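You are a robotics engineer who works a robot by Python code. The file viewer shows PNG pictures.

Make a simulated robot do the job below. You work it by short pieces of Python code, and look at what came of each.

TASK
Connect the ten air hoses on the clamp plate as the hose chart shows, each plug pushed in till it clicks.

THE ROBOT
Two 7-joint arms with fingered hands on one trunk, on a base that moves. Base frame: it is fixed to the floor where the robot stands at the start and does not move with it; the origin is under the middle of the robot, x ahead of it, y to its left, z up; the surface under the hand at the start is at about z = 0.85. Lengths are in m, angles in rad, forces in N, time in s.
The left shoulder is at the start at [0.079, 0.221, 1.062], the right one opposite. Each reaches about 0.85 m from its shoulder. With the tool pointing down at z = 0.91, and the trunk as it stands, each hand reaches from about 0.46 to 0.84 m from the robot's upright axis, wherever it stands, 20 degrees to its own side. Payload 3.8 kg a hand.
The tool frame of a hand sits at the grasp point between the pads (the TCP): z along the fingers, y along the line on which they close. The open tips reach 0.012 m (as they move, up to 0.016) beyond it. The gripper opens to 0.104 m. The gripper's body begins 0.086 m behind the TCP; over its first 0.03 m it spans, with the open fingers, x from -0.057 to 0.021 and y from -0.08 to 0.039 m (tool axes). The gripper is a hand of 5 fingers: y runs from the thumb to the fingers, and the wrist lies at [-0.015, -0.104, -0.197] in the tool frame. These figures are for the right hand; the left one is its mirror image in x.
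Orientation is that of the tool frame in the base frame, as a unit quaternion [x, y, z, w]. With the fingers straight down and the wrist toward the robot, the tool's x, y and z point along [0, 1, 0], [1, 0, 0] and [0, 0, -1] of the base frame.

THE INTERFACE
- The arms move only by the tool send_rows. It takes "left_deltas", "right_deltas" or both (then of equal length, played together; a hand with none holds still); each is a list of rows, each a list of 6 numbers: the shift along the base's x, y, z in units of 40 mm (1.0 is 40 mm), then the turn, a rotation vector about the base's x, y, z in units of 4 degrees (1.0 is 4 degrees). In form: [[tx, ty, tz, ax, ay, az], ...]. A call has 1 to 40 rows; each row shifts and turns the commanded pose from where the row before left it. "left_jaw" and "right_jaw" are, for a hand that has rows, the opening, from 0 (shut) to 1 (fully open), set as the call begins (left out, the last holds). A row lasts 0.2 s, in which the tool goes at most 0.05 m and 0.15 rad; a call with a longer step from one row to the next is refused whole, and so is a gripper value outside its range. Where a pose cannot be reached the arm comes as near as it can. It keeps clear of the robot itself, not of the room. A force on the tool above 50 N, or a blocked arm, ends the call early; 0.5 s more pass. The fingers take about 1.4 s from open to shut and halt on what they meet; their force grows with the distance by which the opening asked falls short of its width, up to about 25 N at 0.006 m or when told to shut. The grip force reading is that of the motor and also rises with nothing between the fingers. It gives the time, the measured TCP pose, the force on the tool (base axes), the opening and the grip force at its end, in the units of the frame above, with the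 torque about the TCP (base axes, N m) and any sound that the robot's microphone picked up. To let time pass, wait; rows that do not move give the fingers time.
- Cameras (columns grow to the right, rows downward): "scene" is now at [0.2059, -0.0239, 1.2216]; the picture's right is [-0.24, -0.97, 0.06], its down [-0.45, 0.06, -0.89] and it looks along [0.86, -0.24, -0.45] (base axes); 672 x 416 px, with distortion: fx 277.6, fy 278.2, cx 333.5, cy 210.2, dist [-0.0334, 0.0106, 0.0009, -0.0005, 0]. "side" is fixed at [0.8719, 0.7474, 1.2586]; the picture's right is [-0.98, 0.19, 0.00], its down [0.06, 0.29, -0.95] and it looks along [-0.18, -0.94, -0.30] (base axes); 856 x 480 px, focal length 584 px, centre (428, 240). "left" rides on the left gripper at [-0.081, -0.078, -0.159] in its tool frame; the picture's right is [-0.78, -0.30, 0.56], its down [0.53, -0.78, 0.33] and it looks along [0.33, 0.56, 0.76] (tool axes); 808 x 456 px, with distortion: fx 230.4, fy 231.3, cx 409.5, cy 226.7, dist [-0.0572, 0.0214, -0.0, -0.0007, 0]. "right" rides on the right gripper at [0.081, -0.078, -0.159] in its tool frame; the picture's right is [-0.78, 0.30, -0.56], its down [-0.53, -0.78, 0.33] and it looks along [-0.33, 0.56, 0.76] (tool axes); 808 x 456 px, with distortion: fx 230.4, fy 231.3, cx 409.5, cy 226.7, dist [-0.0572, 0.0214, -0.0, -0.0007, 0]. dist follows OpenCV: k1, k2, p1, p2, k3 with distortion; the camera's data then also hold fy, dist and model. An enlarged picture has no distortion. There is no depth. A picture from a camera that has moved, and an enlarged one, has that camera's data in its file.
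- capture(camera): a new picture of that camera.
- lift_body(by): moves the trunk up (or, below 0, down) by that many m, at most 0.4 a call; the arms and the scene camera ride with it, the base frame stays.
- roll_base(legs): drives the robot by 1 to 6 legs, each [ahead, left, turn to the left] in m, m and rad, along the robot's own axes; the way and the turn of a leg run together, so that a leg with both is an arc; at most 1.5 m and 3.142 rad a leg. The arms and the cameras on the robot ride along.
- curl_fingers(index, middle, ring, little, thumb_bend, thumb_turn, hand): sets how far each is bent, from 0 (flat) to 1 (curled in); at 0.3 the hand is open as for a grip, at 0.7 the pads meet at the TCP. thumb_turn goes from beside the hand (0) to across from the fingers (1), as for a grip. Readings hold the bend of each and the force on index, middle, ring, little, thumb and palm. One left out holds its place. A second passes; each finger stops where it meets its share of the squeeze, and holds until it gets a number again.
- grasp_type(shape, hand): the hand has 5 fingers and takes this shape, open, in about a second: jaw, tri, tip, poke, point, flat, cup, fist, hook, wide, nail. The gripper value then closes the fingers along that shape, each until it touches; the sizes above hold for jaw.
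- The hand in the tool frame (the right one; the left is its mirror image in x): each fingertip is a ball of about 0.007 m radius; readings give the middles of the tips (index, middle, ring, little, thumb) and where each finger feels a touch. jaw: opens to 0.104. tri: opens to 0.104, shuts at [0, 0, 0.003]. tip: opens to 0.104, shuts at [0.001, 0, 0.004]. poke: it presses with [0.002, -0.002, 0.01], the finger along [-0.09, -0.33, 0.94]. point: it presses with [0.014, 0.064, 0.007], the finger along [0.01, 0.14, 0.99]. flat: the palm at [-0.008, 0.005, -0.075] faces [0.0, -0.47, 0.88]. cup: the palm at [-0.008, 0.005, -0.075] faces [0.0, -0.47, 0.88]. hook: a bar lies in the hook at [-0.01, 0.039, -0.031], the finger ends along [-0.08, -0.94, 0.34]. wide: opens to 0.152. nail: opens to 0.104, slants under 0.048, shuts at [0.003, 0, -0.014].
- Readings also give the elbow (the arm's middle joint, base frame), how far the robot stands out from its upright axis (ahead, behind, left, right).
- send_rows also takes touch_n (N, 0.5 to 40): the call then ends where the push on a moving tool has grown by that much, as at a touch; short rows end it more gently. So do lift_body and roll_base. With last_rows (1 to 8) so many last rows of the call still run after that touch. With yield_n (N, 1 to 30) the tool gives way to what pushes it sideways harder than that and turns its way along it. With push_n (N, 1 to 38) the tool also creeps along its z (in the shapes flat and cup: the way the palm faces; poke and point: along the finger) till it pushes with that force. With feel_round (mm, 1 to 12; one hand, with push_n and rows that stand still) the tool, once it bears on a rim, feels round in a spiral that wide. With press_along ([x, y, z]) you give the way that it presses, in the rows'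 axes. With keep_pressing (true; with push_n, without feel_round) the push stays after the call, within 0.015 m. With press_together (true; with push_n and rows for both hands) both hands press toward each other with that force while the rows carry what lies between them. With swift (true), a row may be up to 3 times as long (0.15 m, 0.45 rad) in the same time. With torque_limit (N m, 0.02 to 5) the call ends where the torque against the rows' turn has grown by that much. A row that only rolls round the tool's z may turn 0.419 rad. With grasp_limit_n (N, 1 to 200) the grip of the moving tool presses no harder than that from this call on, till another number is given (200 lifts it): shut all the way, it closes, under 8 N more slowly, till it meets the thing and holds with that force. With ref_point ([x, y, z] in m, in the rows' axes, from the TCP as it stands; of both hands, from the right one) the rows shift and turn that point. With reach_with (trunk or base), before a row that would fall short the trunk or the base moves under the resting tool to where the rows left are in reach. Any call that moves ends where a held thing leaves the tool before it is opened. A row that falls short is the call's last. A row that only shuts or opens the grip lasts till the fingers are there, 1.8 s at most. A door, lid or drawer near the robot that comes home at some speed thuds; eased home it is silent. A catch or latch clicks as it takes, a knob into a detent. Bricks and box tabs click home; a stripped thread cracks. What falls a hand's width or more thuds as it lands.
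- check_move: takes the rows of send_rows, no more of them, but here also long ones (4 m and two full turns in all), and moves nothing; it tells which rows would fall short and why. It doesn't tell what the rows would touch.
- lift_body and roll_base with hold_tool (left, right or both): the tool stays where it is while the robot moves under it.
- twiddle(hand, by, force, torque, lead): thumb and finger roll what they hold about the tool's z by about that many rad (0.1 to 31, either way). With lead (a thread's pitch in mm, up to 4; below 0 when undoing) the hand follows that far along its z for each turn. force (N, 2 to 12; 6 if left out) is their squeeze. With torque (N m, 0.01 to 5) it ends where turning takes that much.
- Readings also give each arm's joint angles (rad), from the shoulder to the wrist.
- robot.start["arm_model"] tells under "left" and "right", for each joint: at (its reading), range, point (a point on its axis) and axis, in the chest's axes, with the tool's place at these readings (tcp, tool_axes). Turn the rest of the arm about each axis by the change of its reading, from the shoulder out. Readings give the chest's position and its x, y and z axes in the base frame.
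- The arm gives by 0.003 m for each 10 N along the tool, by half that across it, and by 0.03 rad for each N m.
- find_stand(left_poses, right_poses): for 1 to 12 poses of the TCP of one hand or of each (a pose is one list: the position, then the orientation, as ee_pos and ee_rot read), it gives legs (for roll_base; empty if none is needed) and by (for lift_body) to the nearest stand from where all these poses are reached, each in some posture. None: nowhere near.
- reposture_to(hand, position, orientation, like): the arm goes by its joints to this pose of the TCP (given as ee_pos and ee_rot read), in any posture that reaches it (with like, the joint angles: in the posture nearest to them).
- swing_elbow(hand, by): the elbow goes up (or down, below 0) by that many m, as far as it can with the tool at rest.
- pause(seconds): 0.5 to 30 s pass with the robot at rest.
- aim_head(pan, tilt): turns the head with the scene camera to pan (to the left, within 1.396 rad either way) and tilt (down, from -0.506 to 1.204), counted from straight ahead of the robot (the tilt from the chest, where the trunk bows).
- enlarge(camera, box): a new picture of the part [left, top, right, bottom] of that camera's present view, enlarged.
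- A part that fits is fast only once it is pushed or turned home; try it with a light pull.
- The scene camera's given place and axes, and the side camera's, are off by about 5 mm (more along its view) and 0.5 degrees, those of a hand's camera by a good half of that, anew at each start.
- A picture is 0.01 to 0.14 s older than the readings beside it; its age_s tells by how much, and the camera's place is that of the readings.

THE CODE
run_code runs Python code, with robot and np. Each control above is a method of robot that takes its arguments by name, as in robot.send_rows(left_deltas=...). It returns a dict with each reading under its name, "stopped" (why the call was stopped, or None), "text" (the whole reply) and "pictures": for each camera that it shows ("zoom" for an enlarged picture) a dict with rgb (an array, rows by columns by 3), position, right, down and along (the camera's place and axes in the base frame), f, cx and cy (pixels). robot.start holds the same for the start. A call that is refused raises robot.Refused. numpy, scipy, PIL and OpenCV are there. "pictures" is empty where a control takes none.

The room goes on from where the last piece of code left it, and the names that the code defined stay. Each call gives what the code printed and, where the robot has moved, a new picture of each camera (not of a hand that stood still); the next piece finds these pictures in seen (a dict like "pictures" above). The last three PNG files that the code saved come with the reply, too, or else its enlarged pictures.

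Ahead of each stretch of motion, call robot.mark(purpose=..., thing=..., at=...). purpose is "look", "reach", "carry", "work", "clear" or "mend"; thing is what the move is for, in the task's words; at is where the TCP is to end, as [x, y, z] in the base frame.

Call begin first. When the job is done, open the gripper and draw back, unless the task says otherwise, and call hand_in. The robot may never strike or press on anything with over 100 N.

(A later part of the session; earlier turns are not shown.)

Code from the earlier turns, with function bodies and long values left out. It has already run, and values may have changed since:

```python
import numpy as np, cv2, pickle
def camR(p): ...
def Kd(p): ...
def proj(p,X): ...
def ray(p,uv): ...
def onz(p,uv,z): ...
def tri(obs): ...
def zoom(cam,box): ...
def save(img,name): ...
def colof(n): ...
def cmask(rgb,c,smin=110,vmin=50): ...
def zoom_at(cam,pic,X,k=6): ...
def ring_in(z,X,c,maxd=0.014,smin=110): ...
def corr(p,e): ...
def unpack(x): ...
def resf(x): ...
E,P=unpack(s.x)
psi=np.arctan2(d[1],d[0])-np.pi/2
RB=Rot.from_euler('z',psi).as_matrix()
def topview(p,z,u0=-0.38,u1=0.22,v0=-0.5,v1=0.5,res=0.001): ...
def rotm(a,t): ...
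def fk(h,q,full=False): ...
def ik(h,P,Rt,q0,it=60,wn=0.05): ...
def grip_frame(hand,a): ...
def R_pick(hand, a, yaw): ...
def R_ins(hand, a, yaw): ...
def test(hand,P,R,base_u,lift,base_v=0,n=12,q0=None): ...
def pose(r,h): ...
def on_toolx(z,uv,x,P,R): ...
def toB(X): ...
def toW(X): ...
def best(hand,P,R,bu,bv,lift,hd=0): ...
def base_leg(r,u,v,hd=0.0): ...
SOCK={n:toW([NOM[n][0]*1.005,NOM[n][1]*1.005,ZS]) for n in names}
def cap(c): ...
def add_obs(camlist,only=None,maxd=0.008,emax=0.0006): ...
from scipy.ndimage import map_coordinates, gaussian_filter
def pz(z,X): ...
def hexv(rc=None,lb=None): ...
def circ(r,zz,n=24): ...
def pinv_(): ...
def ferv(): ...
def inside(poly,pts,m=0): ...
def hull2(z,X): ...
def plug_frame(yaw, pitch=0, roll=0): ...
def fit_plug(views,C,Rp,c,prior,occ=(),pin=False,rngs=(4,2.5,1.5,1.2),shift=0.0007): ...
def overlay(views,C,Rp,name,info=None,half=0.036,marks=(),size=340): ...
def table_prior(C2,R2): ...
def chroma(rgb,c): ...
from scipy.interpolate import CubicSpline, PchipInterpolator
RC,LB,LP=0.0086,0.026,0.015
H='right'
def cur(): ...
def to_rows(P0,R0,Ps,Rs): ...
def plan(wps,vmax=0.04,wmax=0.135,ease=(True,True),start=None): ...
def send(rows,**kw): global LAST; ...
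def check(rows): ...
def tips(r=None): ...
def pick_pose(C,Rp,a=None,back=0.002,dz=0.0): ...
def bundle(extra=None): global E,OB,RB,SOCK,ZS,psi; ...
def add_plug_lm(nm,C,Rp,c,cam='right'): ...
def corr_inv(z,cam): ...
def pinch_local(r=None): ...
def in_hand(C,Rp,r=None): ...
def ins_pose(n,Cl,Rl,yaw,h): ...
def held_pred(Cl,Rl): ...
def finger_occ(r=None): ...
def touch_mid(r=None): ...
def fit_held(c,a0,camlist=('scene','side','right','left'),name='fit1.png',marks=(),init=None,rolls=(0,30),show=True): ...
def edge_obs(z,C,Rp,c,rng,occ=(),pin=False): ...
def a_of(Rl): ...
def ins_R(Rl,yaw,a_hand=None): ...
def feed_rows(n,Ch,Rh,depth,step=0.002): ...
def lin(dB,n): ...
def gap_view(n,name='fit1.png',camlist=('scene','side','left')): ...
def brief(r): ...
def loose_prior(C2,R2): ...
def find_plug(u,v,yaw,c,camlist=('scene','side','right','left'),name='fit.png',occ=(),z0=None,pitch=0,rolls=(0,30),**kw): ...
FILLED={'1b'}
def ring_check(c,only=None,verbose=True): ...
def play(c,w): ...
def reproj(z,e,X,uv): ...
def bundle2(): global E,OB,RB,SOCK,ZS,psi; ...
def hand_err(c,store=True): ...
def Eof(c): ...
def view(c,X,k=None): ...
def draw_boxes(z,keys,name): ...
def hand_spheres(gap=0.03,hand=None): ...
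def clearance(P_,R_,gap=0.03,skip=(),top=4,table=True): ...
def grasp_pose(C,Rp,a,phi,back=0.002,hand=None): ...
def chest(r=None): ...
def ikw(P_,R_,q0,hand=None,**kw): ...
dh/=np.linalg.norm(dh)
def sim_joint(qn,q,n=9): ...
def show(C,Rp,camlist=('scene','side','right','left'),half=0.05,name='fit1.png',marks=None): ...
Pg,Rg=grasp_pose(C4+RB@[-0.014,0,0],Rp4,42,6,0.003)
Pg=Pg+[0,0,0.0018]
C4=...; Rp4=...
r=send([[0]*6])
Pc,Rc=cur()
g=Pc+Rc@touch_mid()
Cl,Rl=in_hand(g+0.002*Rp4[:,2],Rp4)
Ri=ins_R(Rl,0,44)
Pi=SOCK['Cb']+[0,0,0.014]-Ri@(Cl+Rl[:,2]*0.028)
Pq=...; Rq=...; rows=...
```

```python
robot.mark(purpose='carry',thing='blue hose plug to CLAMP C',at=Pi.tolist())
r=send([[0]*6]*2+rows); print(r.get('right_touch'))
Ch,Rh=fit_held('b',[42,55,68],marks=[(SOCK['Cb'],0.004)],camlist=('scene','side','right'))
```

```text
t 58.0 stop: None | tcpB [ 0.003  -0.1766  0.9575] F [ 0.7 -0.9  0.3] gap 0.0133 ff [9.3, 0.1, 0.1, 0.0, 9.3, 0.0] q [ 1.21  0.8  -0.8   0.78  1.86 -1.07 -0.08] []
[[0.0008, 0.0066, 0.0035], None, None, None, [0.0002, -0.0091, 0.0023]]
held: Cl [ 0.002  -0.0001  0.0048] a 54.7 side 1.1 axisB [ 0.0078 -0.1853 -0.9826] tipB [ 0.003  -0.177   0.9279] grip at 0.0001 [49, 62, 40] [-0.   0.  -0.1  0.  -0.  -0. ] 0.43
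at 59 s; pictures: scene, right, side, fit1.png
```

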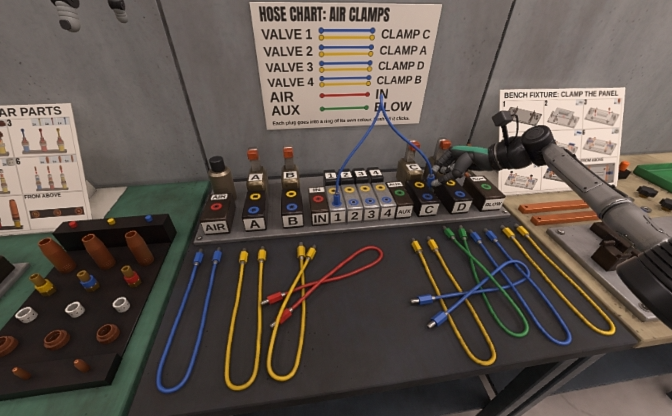

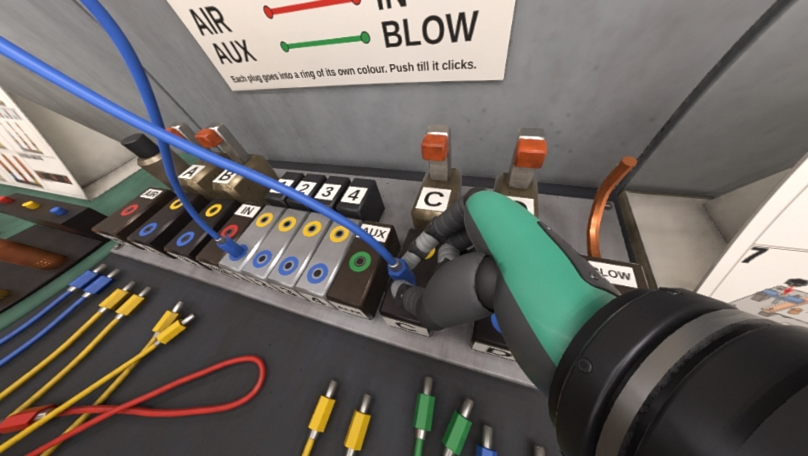

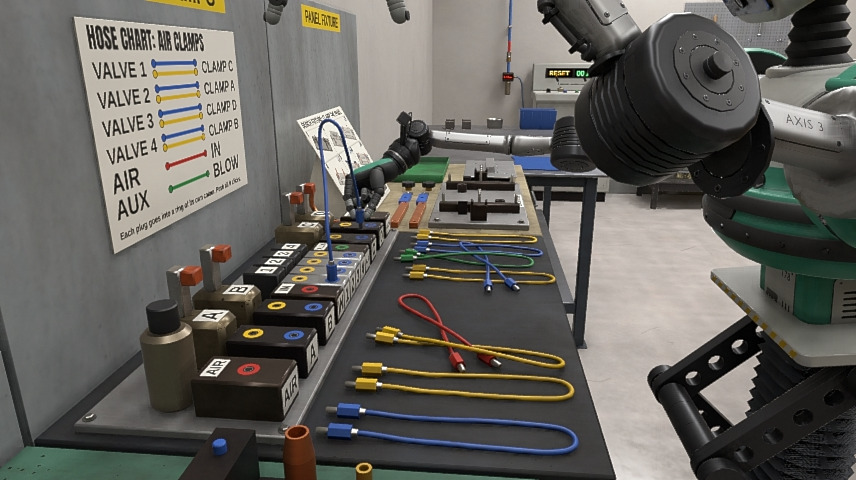

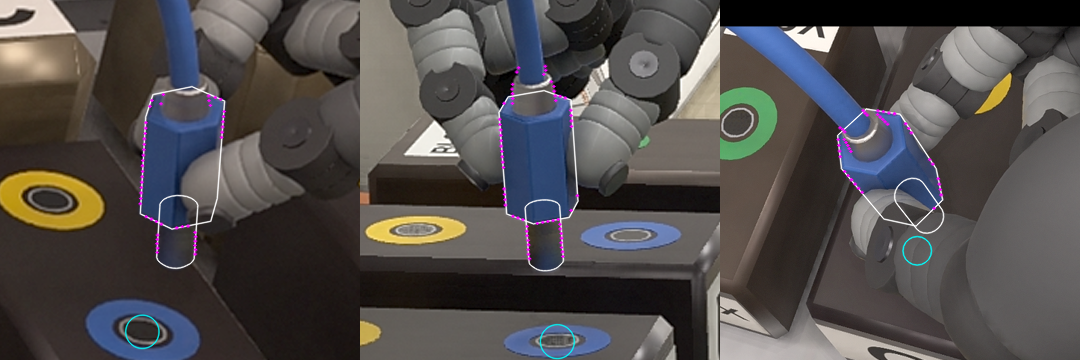

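```python
def to_mouth(n,Ch,Rh,yaw,a_hand,h=0.003,**kw):
    Cl,Rl=in_hand(Ch,Rh); tipl=Cl+Rl[:,2]*(LB/2+LP)
    Ri=ins_R(Rl,yaw,a_hand); Pi=SOCK[n]+[0,0,h]-Ri@tipl
    rows,Pq,Rq=plan([(Pi,Ri)],vmax=0.008,wmax=0.06)
    r=send(rows,**kw); print('err',toB(cur()[0])-toB(Pi)); return Cl,Rl
Cl,Rl=to_mouth('Cb',Ch,Rh,0,45,jaw=0.0)
Ch,Rh=fit_held('b',0,init=held_pred(Cl,Rl),marks=[(SOCK['Cb'],0.004)],camlist=('scene','side','right'))
```

```text
t 60.5 stop: None | tcpB [-0.0012 -0.1715  0.9443] F [-0.3 -0.2  0.2] gap 0.0127 ff [9.3, 0.0, 0.0, 0.0, 9.2, 0.0] q [ 1.17  0.8  -0.79  0.79  1.88 -1.05 -0.09] []
err [-0.0014  0.0006  0.0009]
held: Cl [0.     0.0007 0.0059] a 55.5 side 3.2 axisB [ 0.0388 -0.1874 -0.9815] tipB [ 0.0005 -0.1726  0.9126] grip at -0.0020 [57, 63, 30] [-0.3 -0.1 -0.  -0.1  0.2  0.2] 0.53
at 62 s; pictures: scene, right, side, fit1.png
```

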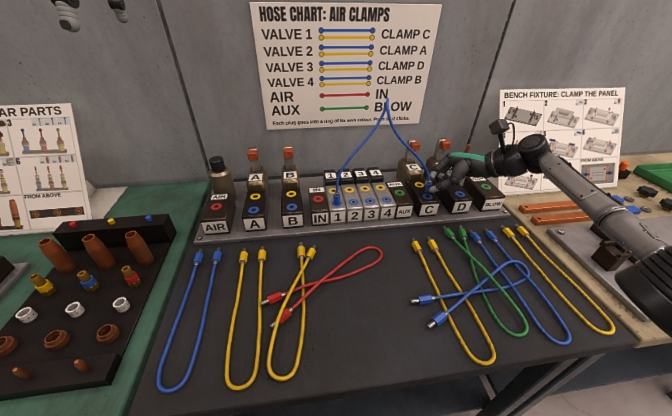

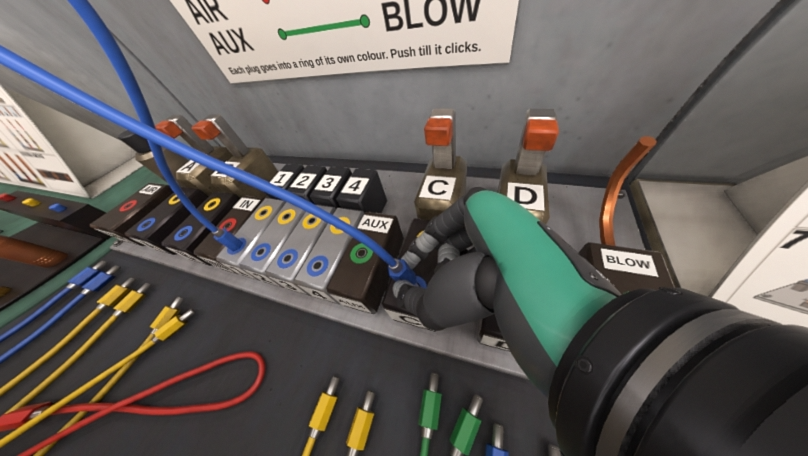

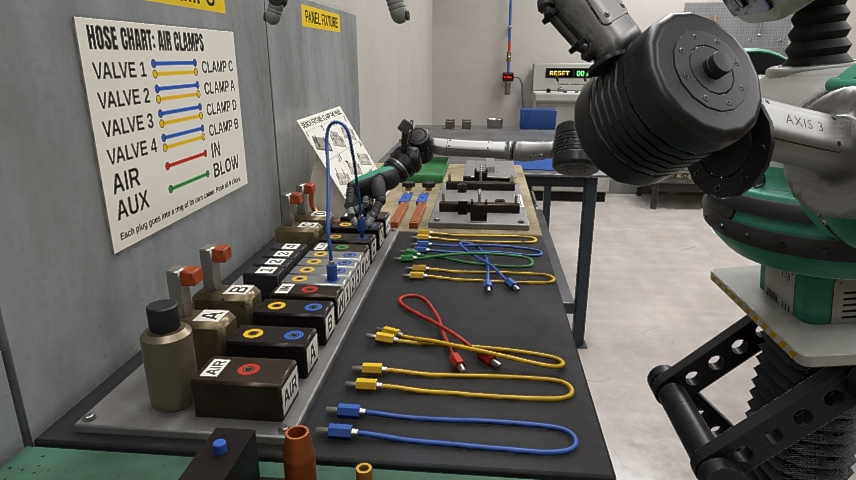

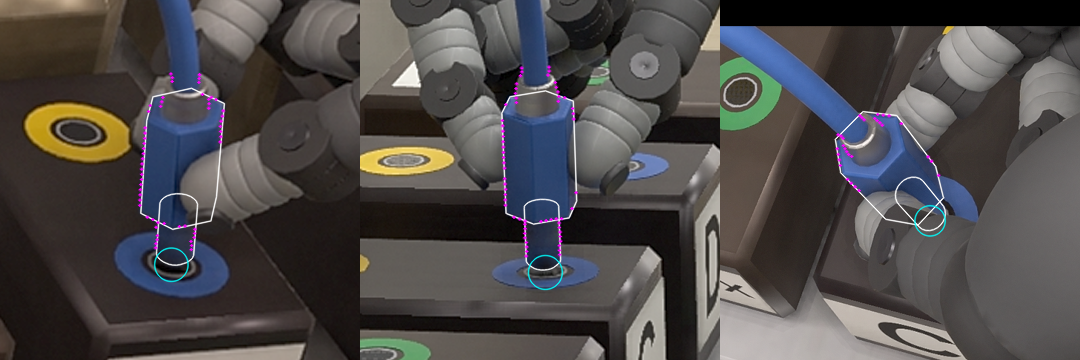

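```python
rows,Ps=feed_rows('Cb',Ch,Rh,0.010)
robot.mark(purpose='work',thing='push blue plug into CLAMP C',at=(Ps[-1]-[0,0,0.005]).tolist())
Cl,Rl=in_hand(Ch,Rh)
r=send(rows+[[0]*6]*2,touch_n=8,jaw=0.0,grasp_limit_n=40); print(r['right_grip_force'],r.get('right_touch'))
gap_view('Cb',camlist=('scene','side','right'))
```

```text
t 63.9 stop: None | tcpB [-0.0011 -0.1752  0.9337] F [0.2 1.5 2.7] gap 0.011 ff [21.3, 0.0, 0.0, 0.0, 21.7, 0.0] q [ 1.17  0.78 -0.78  0.73  1.88 -1.05 -0.13] []
24.6 [[0.0015, 0.007, 0.0047], None, None, None, [-0.0004, -0.0076, 0.0016]]
at 64 s; pictures: scene, right, side, fit1.png
```

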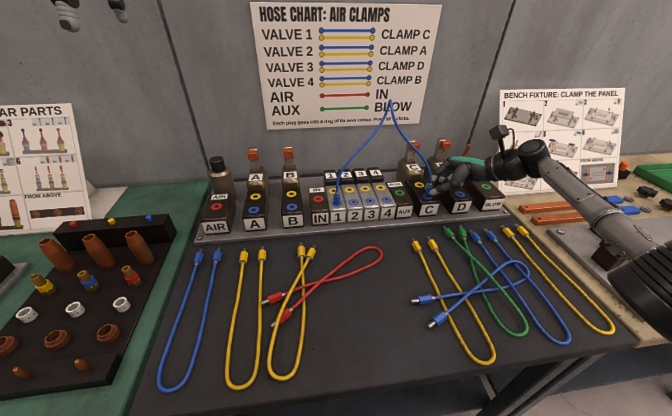

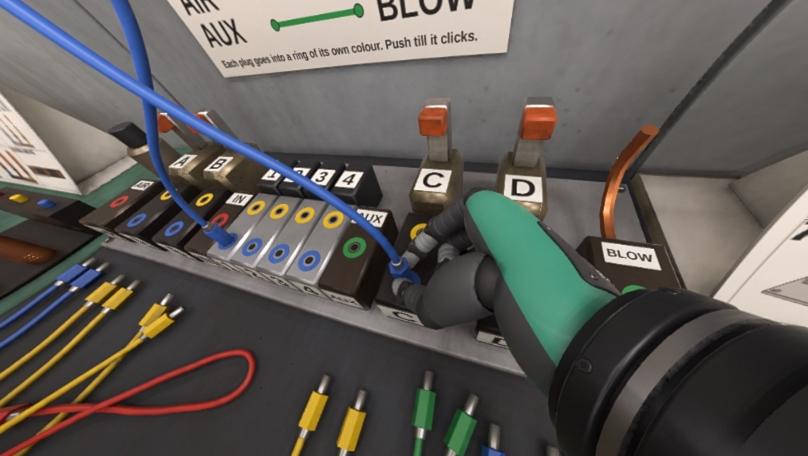

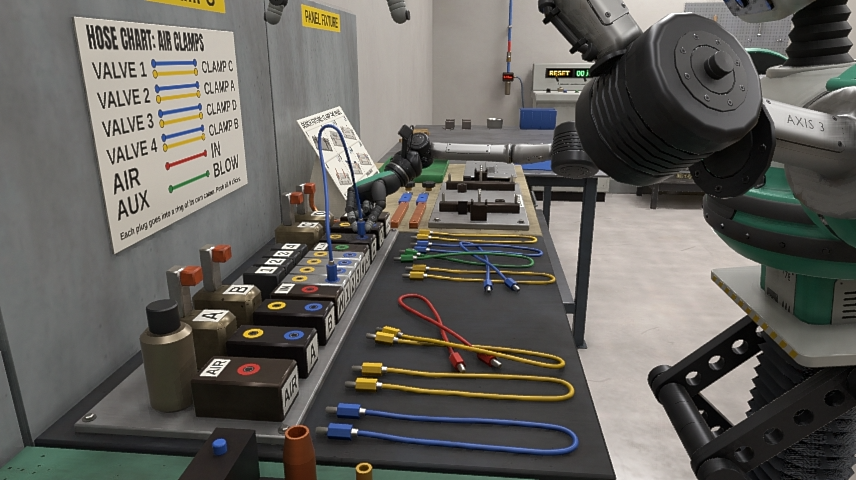

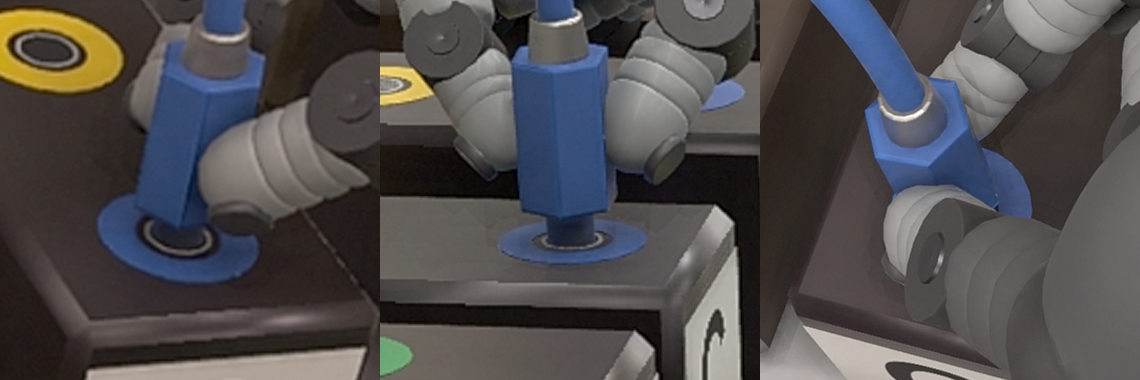

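```python
r=send(lin([0,0.0005,-0.016],7)+[[0]*6]*2,touch_n=20)
snapped='snap' in r['text']
if snapped:
    Fz=r.get('right_mean force',r['right_wrist_force'])[2]
    r=send(lin([0,0,(Fz+4)/1500],3)+[[0]*6]*2)
gap_view('Cb',camlist=('scene','side','right'))
```

```text
t 66.1 stop: None | tcpB [-0.0028 -0.1778  0.9249] F [ 0.2 -1.6 13.2] gap 0.0111 ff [23.7, 0.1, 0.0, 0.0, 23.6, 0.0] q [ 1.16  0.75 -0.76  0.69  1.9  -1.06 -0.18] ['heard: snap']
t 68.1 stop: None | tcpB [-0.0025 -0.1758  0.9275] F [ 0.1 -0.7 -1.2] gap 0.0122 ff [11.0, 0.1, 0.0, 0.0, 10.2, 0.1] q [ 1.19  0.79 -0.84  0.73  1.95 -1.04 -0.15] []
at 68 s; pictures: scene, right, side, fit1.png
```

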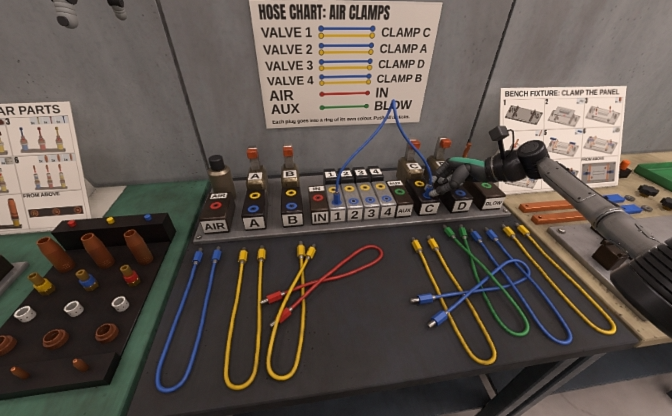

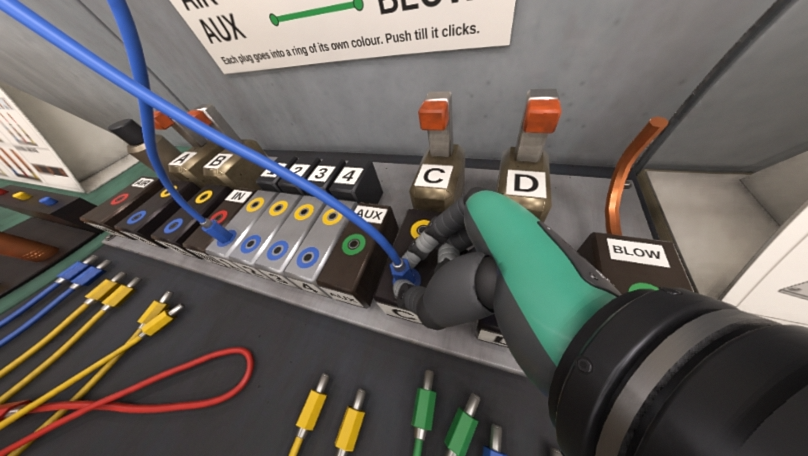

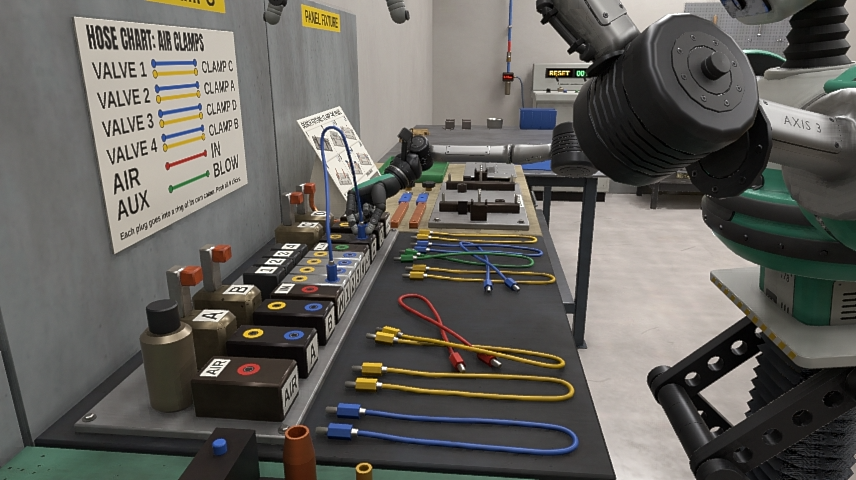

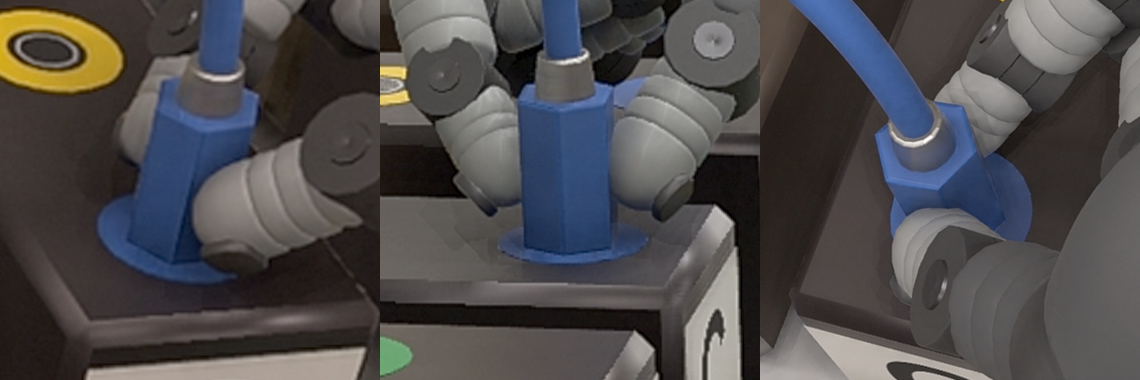

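```python
r=send(lin([0,0,0.002],1)+[[0]*6]*2)
FILLED.add('Cb')
z=zoom('scene',[225,225,410,385]); z=zoom('side',[360,280,580,410])
save(topview(corr(cap('scene'),E['scene']),0.857),'t2.png')
```

```text
t 69.0 stop: None | tcpB [-0.0024 -0.1754  0.928 ] F [-1.1 -0.7 -3.8] gap 0.0105 ff [19.0, 0.0, 0.0, 0.0, 20.8, 0.0] q [ 1.19  0.78 -0.84  0.73  1.94 -1.04 -0.15] []
at 69 s; pictures: scene, side, t2.png
```

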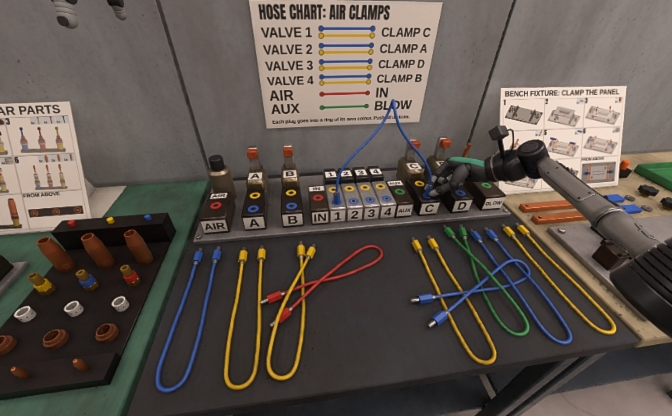

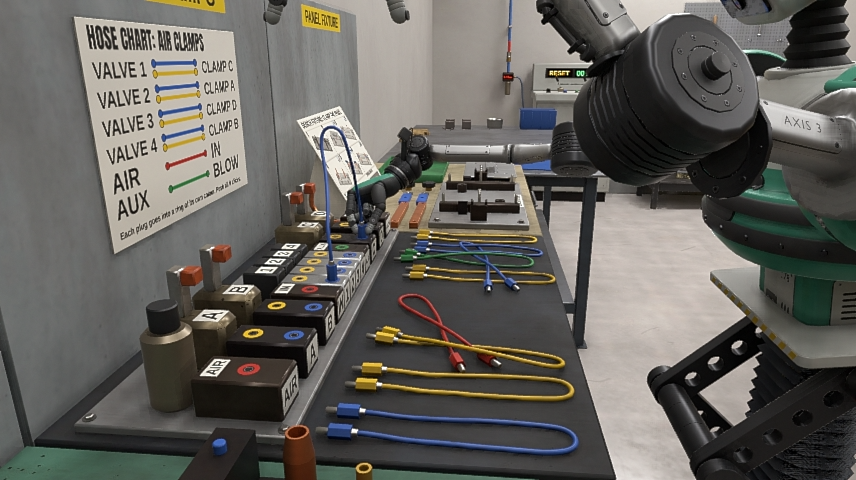

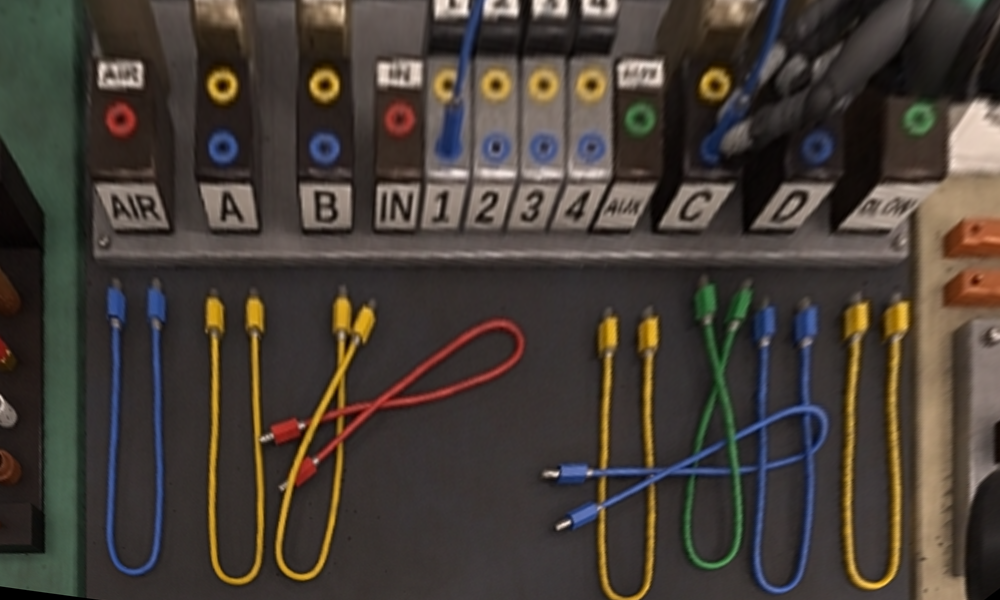

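```python
z=zoom('scene',[225,225,410,385]); z=zoom('side',[360,280,580,410]); z=zoom('left',[560,200,808,456])
```

```text
at 69 s; pictures: 829_zoom.png, 830_zoom.png, 831_zoom.png
```

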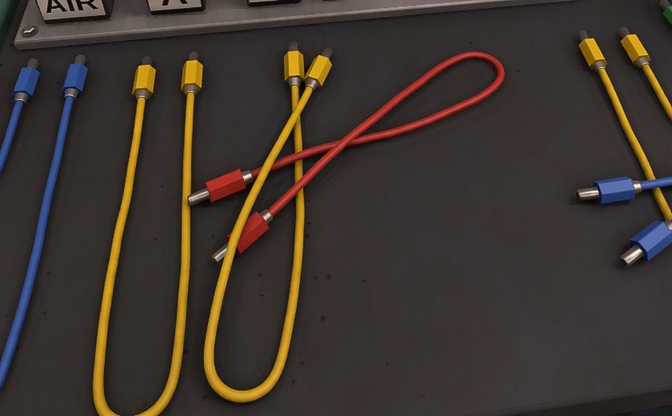

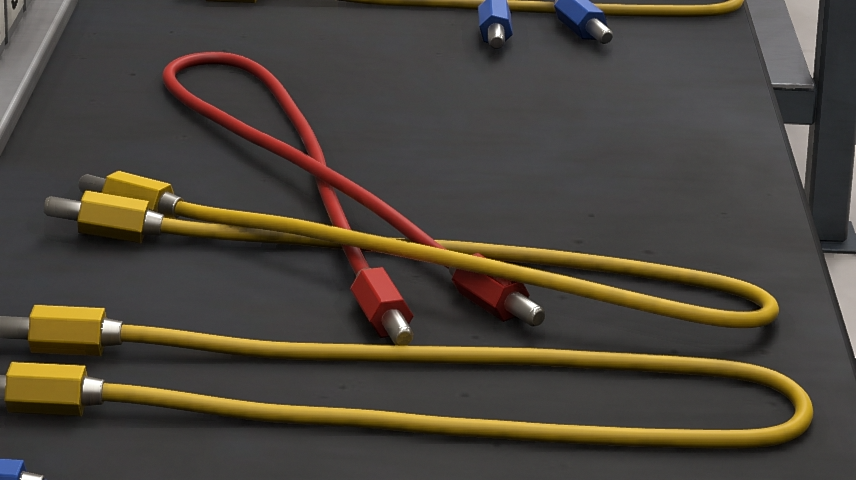

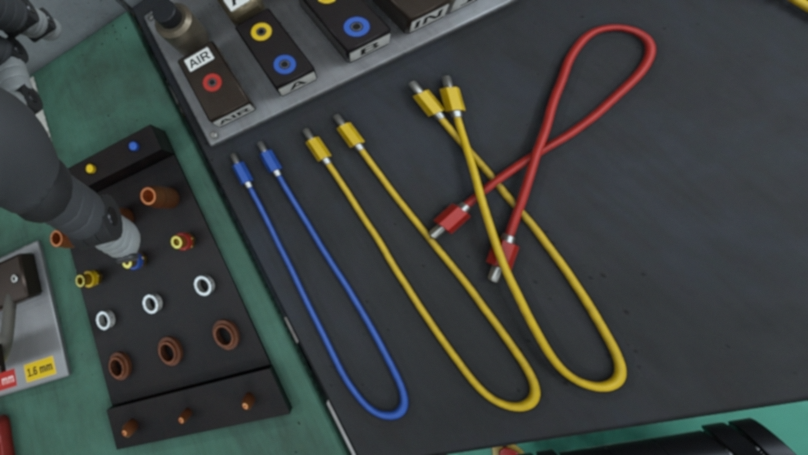

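```python
from scipy.ndimage import distance_transform_edt
def ridge(z,c,thr=0.22):
    m=chroma(z['rgb'],c)>thr; return gaussian_filter(distance_transform_edt(m)-distance_transform_edt(~m),1.0)
def hose_pts(pts,c,camlist=('scene','side','left'),zr=(0.85,0.88),rad=0.008):
    pts=np.array(pts,float); X0=toW(np.r_[pts.mean(0)[:2],np.mean(zr)])
    vs=[z for z in (view(k,X0,k=4) for k in camlist) if z is not None]; rd=[ridge(z,c) for z in vs]; out=[]
    g=np.stack(np.meshgrid(np.arange(-rad,rad,.0005),np.arange(-rad,rad,.0005),np.arange(zr[0],zr[1],.0005),indexing='ij'),-1).reshape(-1,3)
    for p in pts:
        X=toW(g+[p[0],p[1],0]); s=0
        for z,d in zip(vs,rd):
            uv=pz(z,X); s=s+np.minimum(map_coordinates(d,[uv[:,1],uv[:,0]],order=1,cval=-20)/z['f']*np.linalg.norm(X-z['position'],axis=1),0.003)
        i=np.argmax(s-0.03*np.linalg.norm(g[:,:2],axis=1)); out.append(toB(X[i])); print(out[-1],round(s[i]/len(vs)*1000,1))
    return np.array(out)
RP_=hose_pts([(-0.15,0.08),(-0.125,0.045),(-0.107,0.015),(-0.102,-0.003),(-0.108,-0.016),(-0.122,-0.021),(-0.138,-0.013),(-0.155,0.01),(-0.17,0.05)],'r')
```

```text
[-0.1535  0.0805  0.8585] 3.0
[-0.125  0.045  0.855] 2.9
[-0.106  0.016  0.853] 3.0
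[-0.101 -0.003  0.852] 3.0
[-0.108 -0.016  0.853] 3.0
[-0.1215 -0.021   0.853 ] 3.0
[-0.138  -0.013   0.8525] 3.0
[-0.153   0.0105  0.852 ] 3.0
[-0.168   0.0495  0.852 ] 3.0
at 69 s; pictures: 850_zoom.png, 851_zoom.png, 853_zoom.png
```

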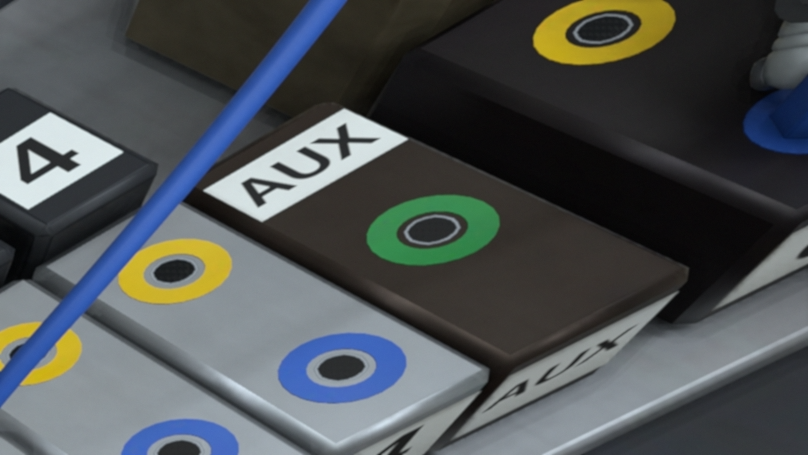

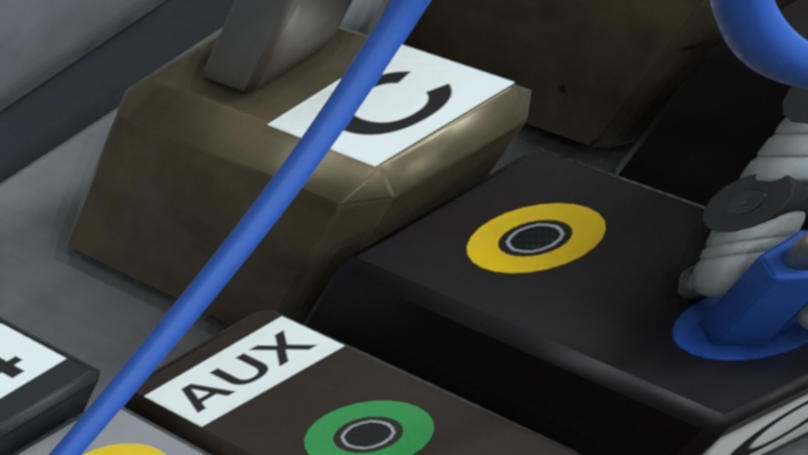

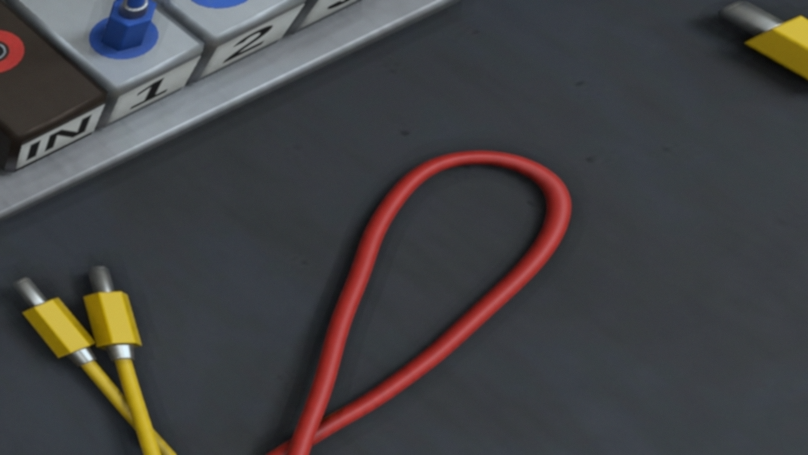

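```python
def hose_grip(p,yaw_deg,beta):
    R_=R_pick(H,np.radians(90-beta),psi+np.radians(yaw_deg)); return toW(p)-R_@np.array([0.0005,0,0.0055]),R_
Gp=[(-0.125,0.045,0.856),(-0.108,-0.02,0.893),(-0.112,-0.085,0.918),(-0.18,-0.088,0.912),(-0.26,-0.045,0.893),(-0.318,0.012,0.860)]
Q=np.array([-0.232,0.205]); tt=np.linspace(0,5,200); Gd=PchipInterpolator(np.arange(6),np.array(Gp))(tt); yw=[]
for g in Gd:
    L=np.sqrt(0.1925**2-(g[2]-0.856)**2); d=Q-g[:2]; d/=np.linalg.norm(d); Q=g[:2]+d*L; yw.append(np.degrees(np.arctan2(d[1],d[0])))
print(Q,np.interp(np.arange(6),tt,yw)); YW=np.interp(np.arange(6),tt,yw)
WP=[hose_grip(g,y+3-180,12) for g,y in zip(Gp,YW)]
Pc,Rc=cur()
rows,Pq,Rq=plan([(Pc-Rc[:,2]*0.03,Rc),(toW([-0.08,-0.17,0.99]),None),(WP[0][0]+[0,-0.02,0.08],None),(WP[0][0]+[0,0,0.02],WP[0][1])],vmax=0.04)
rows2,_,_=plan(WP,start=(Pq[-1],Rq[-1]),vmax=0.05,wmax=0.15,ease=(False,False))
c=check(rows+rows2); print(min(clearance(P_,R_,0.02,top=1,skip=('Cb',)) for P_,R_ in zip(Pq,Rq)))
for P_,R_ in WP: print(ikw(P_,R_,[1.2,0.7,-1.2,1.8,0.5,-1.3,1.0])[0].round(2))
```

```text
[-0.1615  0.124 ] [123.7726 117.9832 108.8795  87.7123  60.0621  35.5954]
27 rows: every row is in reach
right fingertips at the last pose, as now bent (base frame): [[0.545, -0.128, 0.862], [0.544, -0.114, 0.926], [0.529, -0.118, 0.936], [0.519, -0.121, 0.944], [0.534, -0.107, 0.865]]
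[(0.0165, 'D', 'lit2')]
[ 1.11  0.81 -1.21  1.84  0.77 -1.05  0.35]
[ 1.16  0.94 -1.15  1.84  0.88 -1.07  0.32]
[ 1.17  1.08 -1.1   1.88  0.92 -1.11  0.38]
[ 1.13  1.16 -1.14  2.15  0.71 -1.38  0.92]
[ 1.24  0.98 -1.39  2.3   0.64 -1.88  1.6 ]
[ 1.67  0.63 -1.92  2.21  1.11 -1.93  2.44]
at 69 s; pictures: scene, side
```

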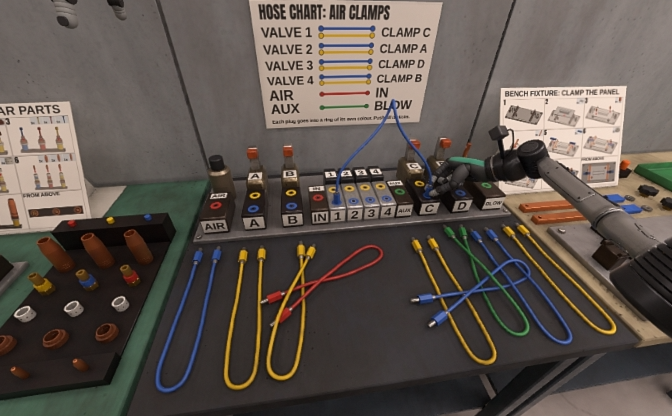

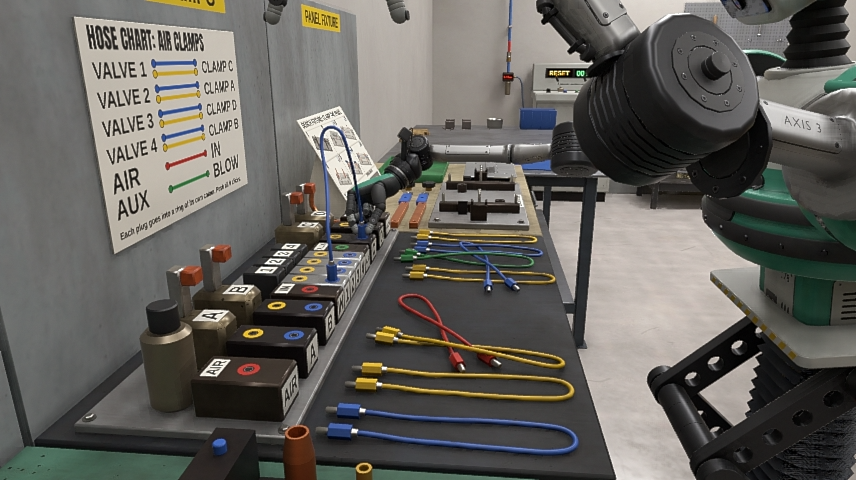

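```python
Gp=[(-0.125,0.045,0.856),(-0.108,-0.03,0.895),(-0.108,-0.148,0.92),(-0.18,-0.15,0.92),(-0.255,-0.09,0.90),(-0.308,0.005,0.862)]
Q=np.array([-0.232,0.205]); Gd=PchipInterpolator(np.arange(6),np.array(Gp))(tt); yw=[]
for g in Gd:
    L=np.sqrt(0.1925**2-(g[2]-0.856)**2); d=Q-g[:2]; d/=np.linalg.norm(d); Q=g[:2]+d*L; yw.append(np.degrees(np.arctan2(d[1],d[0])))
YW=np.interp(np.arange(6),tt,yw); print(Q,YW)
WP=[hose_grip(g,y+3-180,b) for g,y,b in zip(Gp,YW,(10,10,8,3,-6,-15))]
for P_,R_ in WP: print(ikw(P_,R_,[1.2,0.7,-1.2,1.8,0.5,-1.3,1.0])[0].round(2))
robot.mark(purpose='clear',thing='blue plug in CLAMP C',at=(Pc-Rc[:,2]*0.03).tolist())
r=send(lin([0,0,-0.001],1),jaw=0.26); r=send([[0]*6])
Pc,Rc=cur()
robot.mark(purpose='reach',thing='red hose, to draw it out of the yellow loop',at=WP[0][0].tolist())
rows,Pq,Rq=plan([(Pc-Rc[:,2]*0.03,Rc),(toW([-0.085,-0.16,0.98]),None),(WP[0][0]+RB@[-0.005,-0.025,0.07],None),(WP[0][0]+[0,0,0.018],WP[0][1])],vmax=0.04)
r=send(rows[:4]); r=send(rows[4:],jaw=0.2); print(toB(cur()[0])-toB(Pq[-1]),toB(tips()))
show(toW(Gp[0]),np.eye(3),camlist=('scene','side','right'),marks=[(toW([-0.125,0.045,0.855]),0.003)])
```

```text
[-0.1268  0.0697] [123.7726 116.6299 104.3354  81.692   52.2822  19.6605]
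[ 1.11  0.82 -1.2   1.83  0.81 -1.03  0.33]
[ 1.15  0.96 -1.13  1.83  0.93 -1.06  0.31]
[ 1.12  1.19 -1.04  1.8   1.06 -1.03  0.29]
[ 1.    1.37 -0.98  2.11  0.89 -1.16  0.9 ]
[ 0.87  1.32 -1.    2.42  0.63 -1.54  1.72]
[ 1.16  0.84 -1.54  2.4   0.56 -2.01  2.69]
t 70.4 stop: None | tcpB [-0.0022 -0.1759  0.9272] F [ 0.2 -0.1 -1.1] gap 0.0268 ff [0.0, 0.0, 0.1, 0.1, 0.0, 0.0] q [ 1.18  0.79 -0.84  0.73  1.95 -1.04 -0.15] []
t 71.6 stop: None | tcpB [-0.0021 -0.1754  0.9274] F [-0.2 -0.   0. ] gap 0.0271 ff [0.0, 0.0, 0.0, 0.0, 0.0, 0.0] q [ 1.18  0.79 -0.84  0.73  1.94 -1.04 -0.15] []
t 72.9 stop: None | tcpB [-0.0611 -0.1754  0.9769] F [-0.1 -0.3 -1. ] gap 0.0271 ff [0.0, 0.0, 0.1, 0.0, 0.0, 0.1] q [ 1.1   1.09 -0.84  1.26  1.85 -1.02 -0.02] []
t 75.4 stop: None | tcpB [-0.1272  0.047   0.8807] F [-0.4  0.4  0.5] gap 0.02 ff [0.0, 0.0, 0.0, 0.0, 0.1, 0.0] q [ 1.15  0.83 -1.21  1.85  0.84 -1.06  0.35] []
[-0.002   0.0017  0.0012] [[-0.1128  0.0567  0.877 ]
 [-0.1409  0.0361  0.878 ]]
at 75 s; pictures: scene, right, side, fit1.png
```

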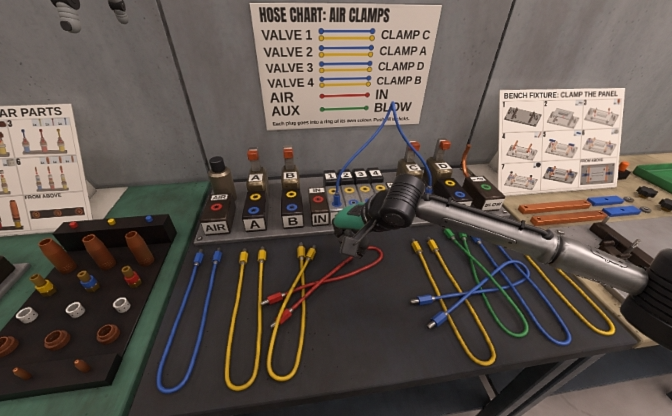

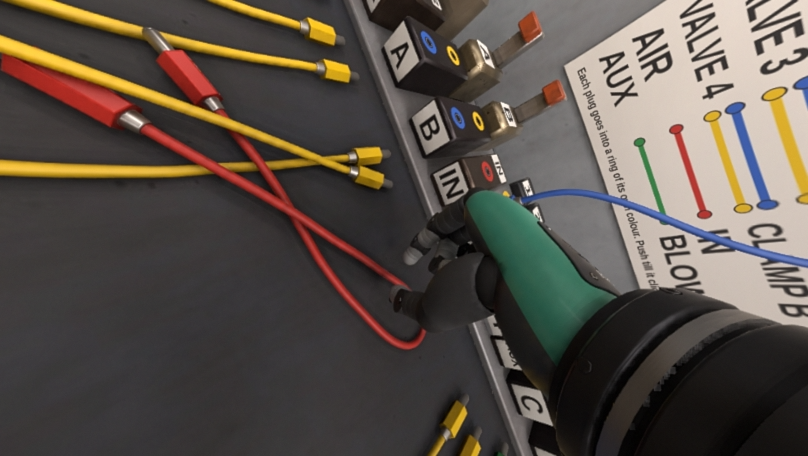

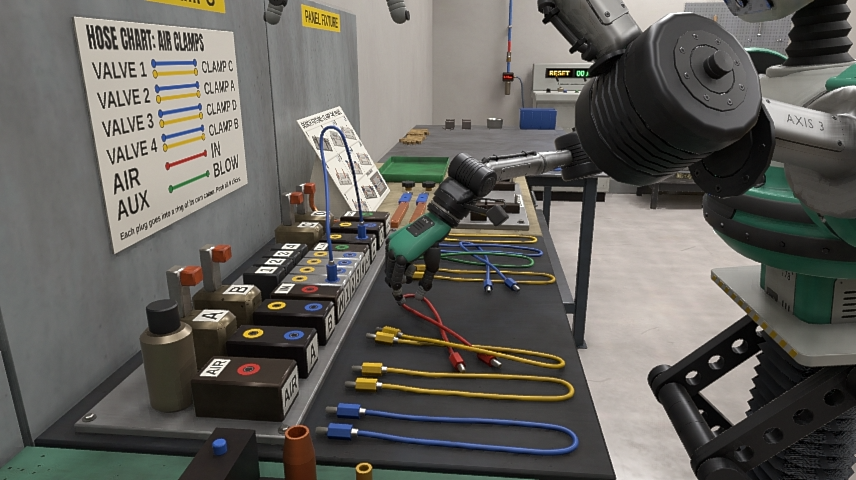

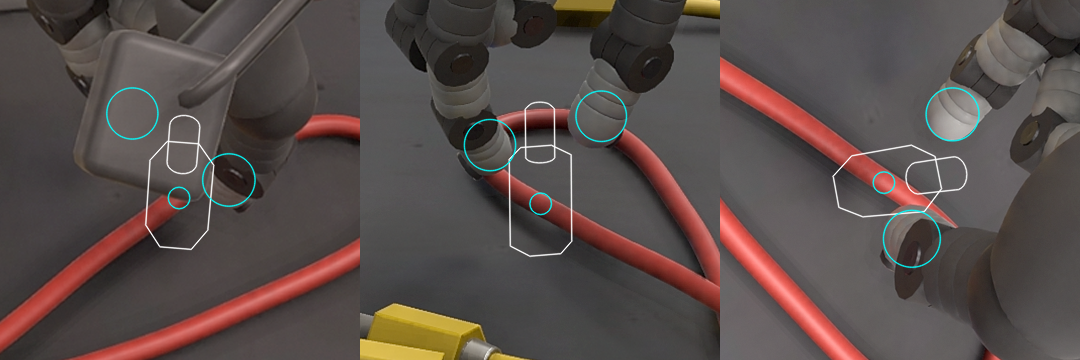

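```python
Pc,Rc=cur(); tgt=WP[0][0]+[0,0,-0.0005]
rows,Pq,Rq=plan([(tgt,WP[0][1])],vmax=0.005,ease=(False,True),start=(Pc+RB@[0.001,-0.0008,0],Rc))
r=send(rows,touch_n=2); print(toB(tips()))
r=send([[0]*6],jaw=0.0,grasp_limit_n=14); print(toB(tips()),r.get('right_touch'))
z=zoom('side',[370,260,470,330])
```

```text
t 77.2 stop: stopped in row 5 (right hand): the force on the tool changed by as much as was asked; the commanded pose now lies on the row's line, as far along as the tool got | tcpB [-0.1236  0.0448  0.8626] F [0.3 0.1 0.8] gap 0.0216 ff [0.7, 0.0, 0.0, 0.0, 0.4, 0.1] q [ 1.12  0.82 -1.22  1.82  0.81 -1.02  0.34] []
[[-0.1091  0.0544  0.859 ]
 [-0.1373  0.0339  0.8599]]
t 78.0 stop: None | tcpB [-0.1232  0.045   0.8628] F [0.2 0.2 1.4] gap 0.011 ff [1.5, 0.0, 0.1, 0.0, 0.1, 0.0] q [ 1.12  0.82 -1.22  1.82  0.81 -1.02  0.34] []
[[-0.113   0.0536  0.8586]
 [-0.1328  0.0372  0.8599]] [[0.0037, 0.0157, 0.012], None, None, None, None]
at 78 s; pictures: scene, right, side, 885_zoom.png
```

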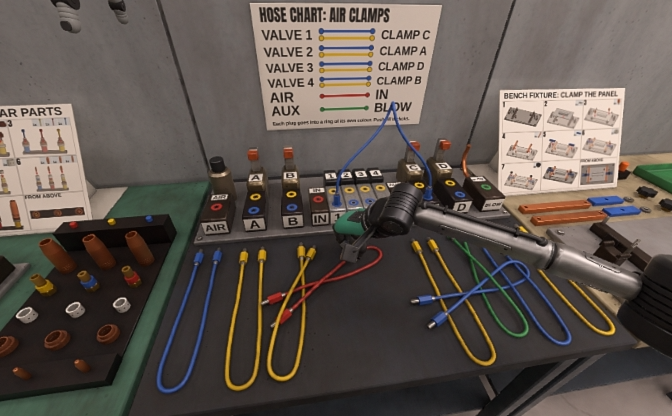

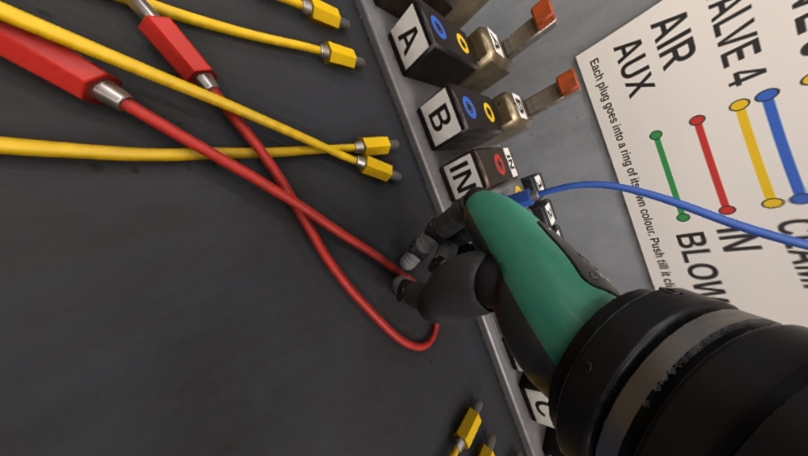

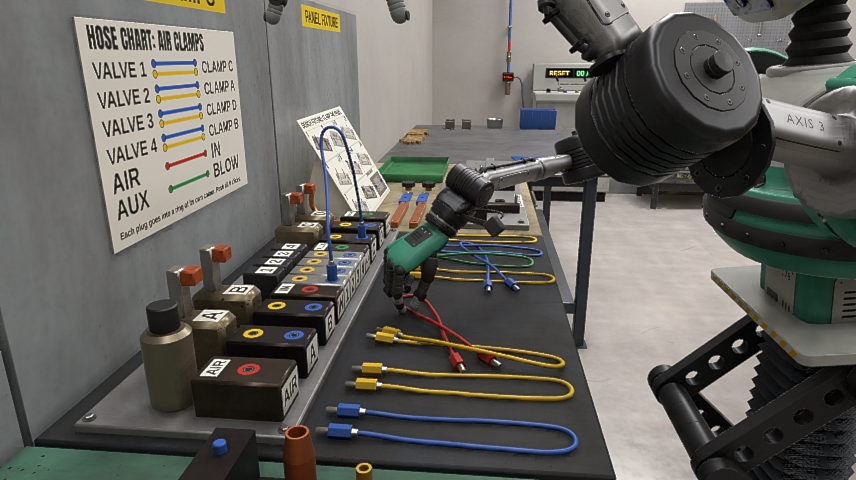

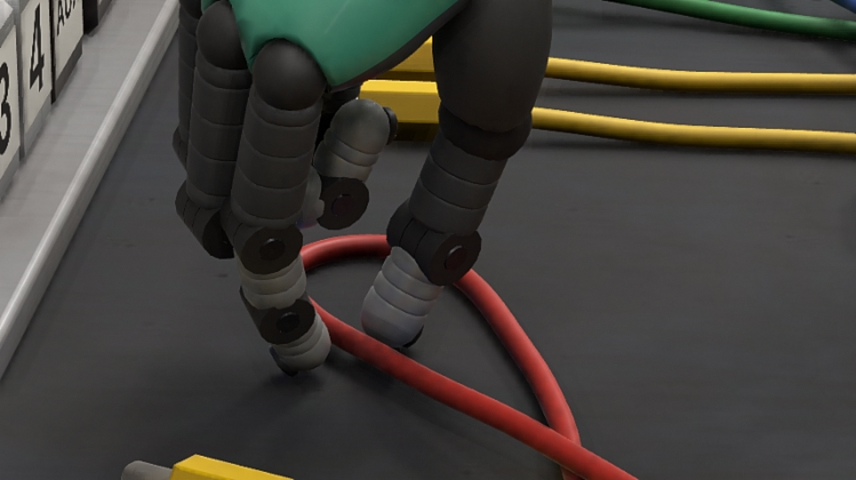

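```python
r=send([[0]*6]*4); print(toB(tips()),r.get('right_touch'),r['right_grip_force'])
z=zoom('side',[370,260,470,330])
```

```text
t 79.5 stop: None | tcpB [-0.1243  0.0447  0.8626] F [-0.2  0.2  2.7] gap 0.0002 ff [0.1, 0.0, 0.0, 0.0, 1.8, 0.0] q [ 1.12  0.82 -1.22  1.82  0.82 -1.02  0.34] []
[[-0.1209  0.0487  0.8574]
 [-0.13    0.0395  0.8589]] [None, None, None, None, [0.0035, -0.012, 0.0128]] 14.1
at 80 s; pictures: scene, right, side, 888_zoom.png
```

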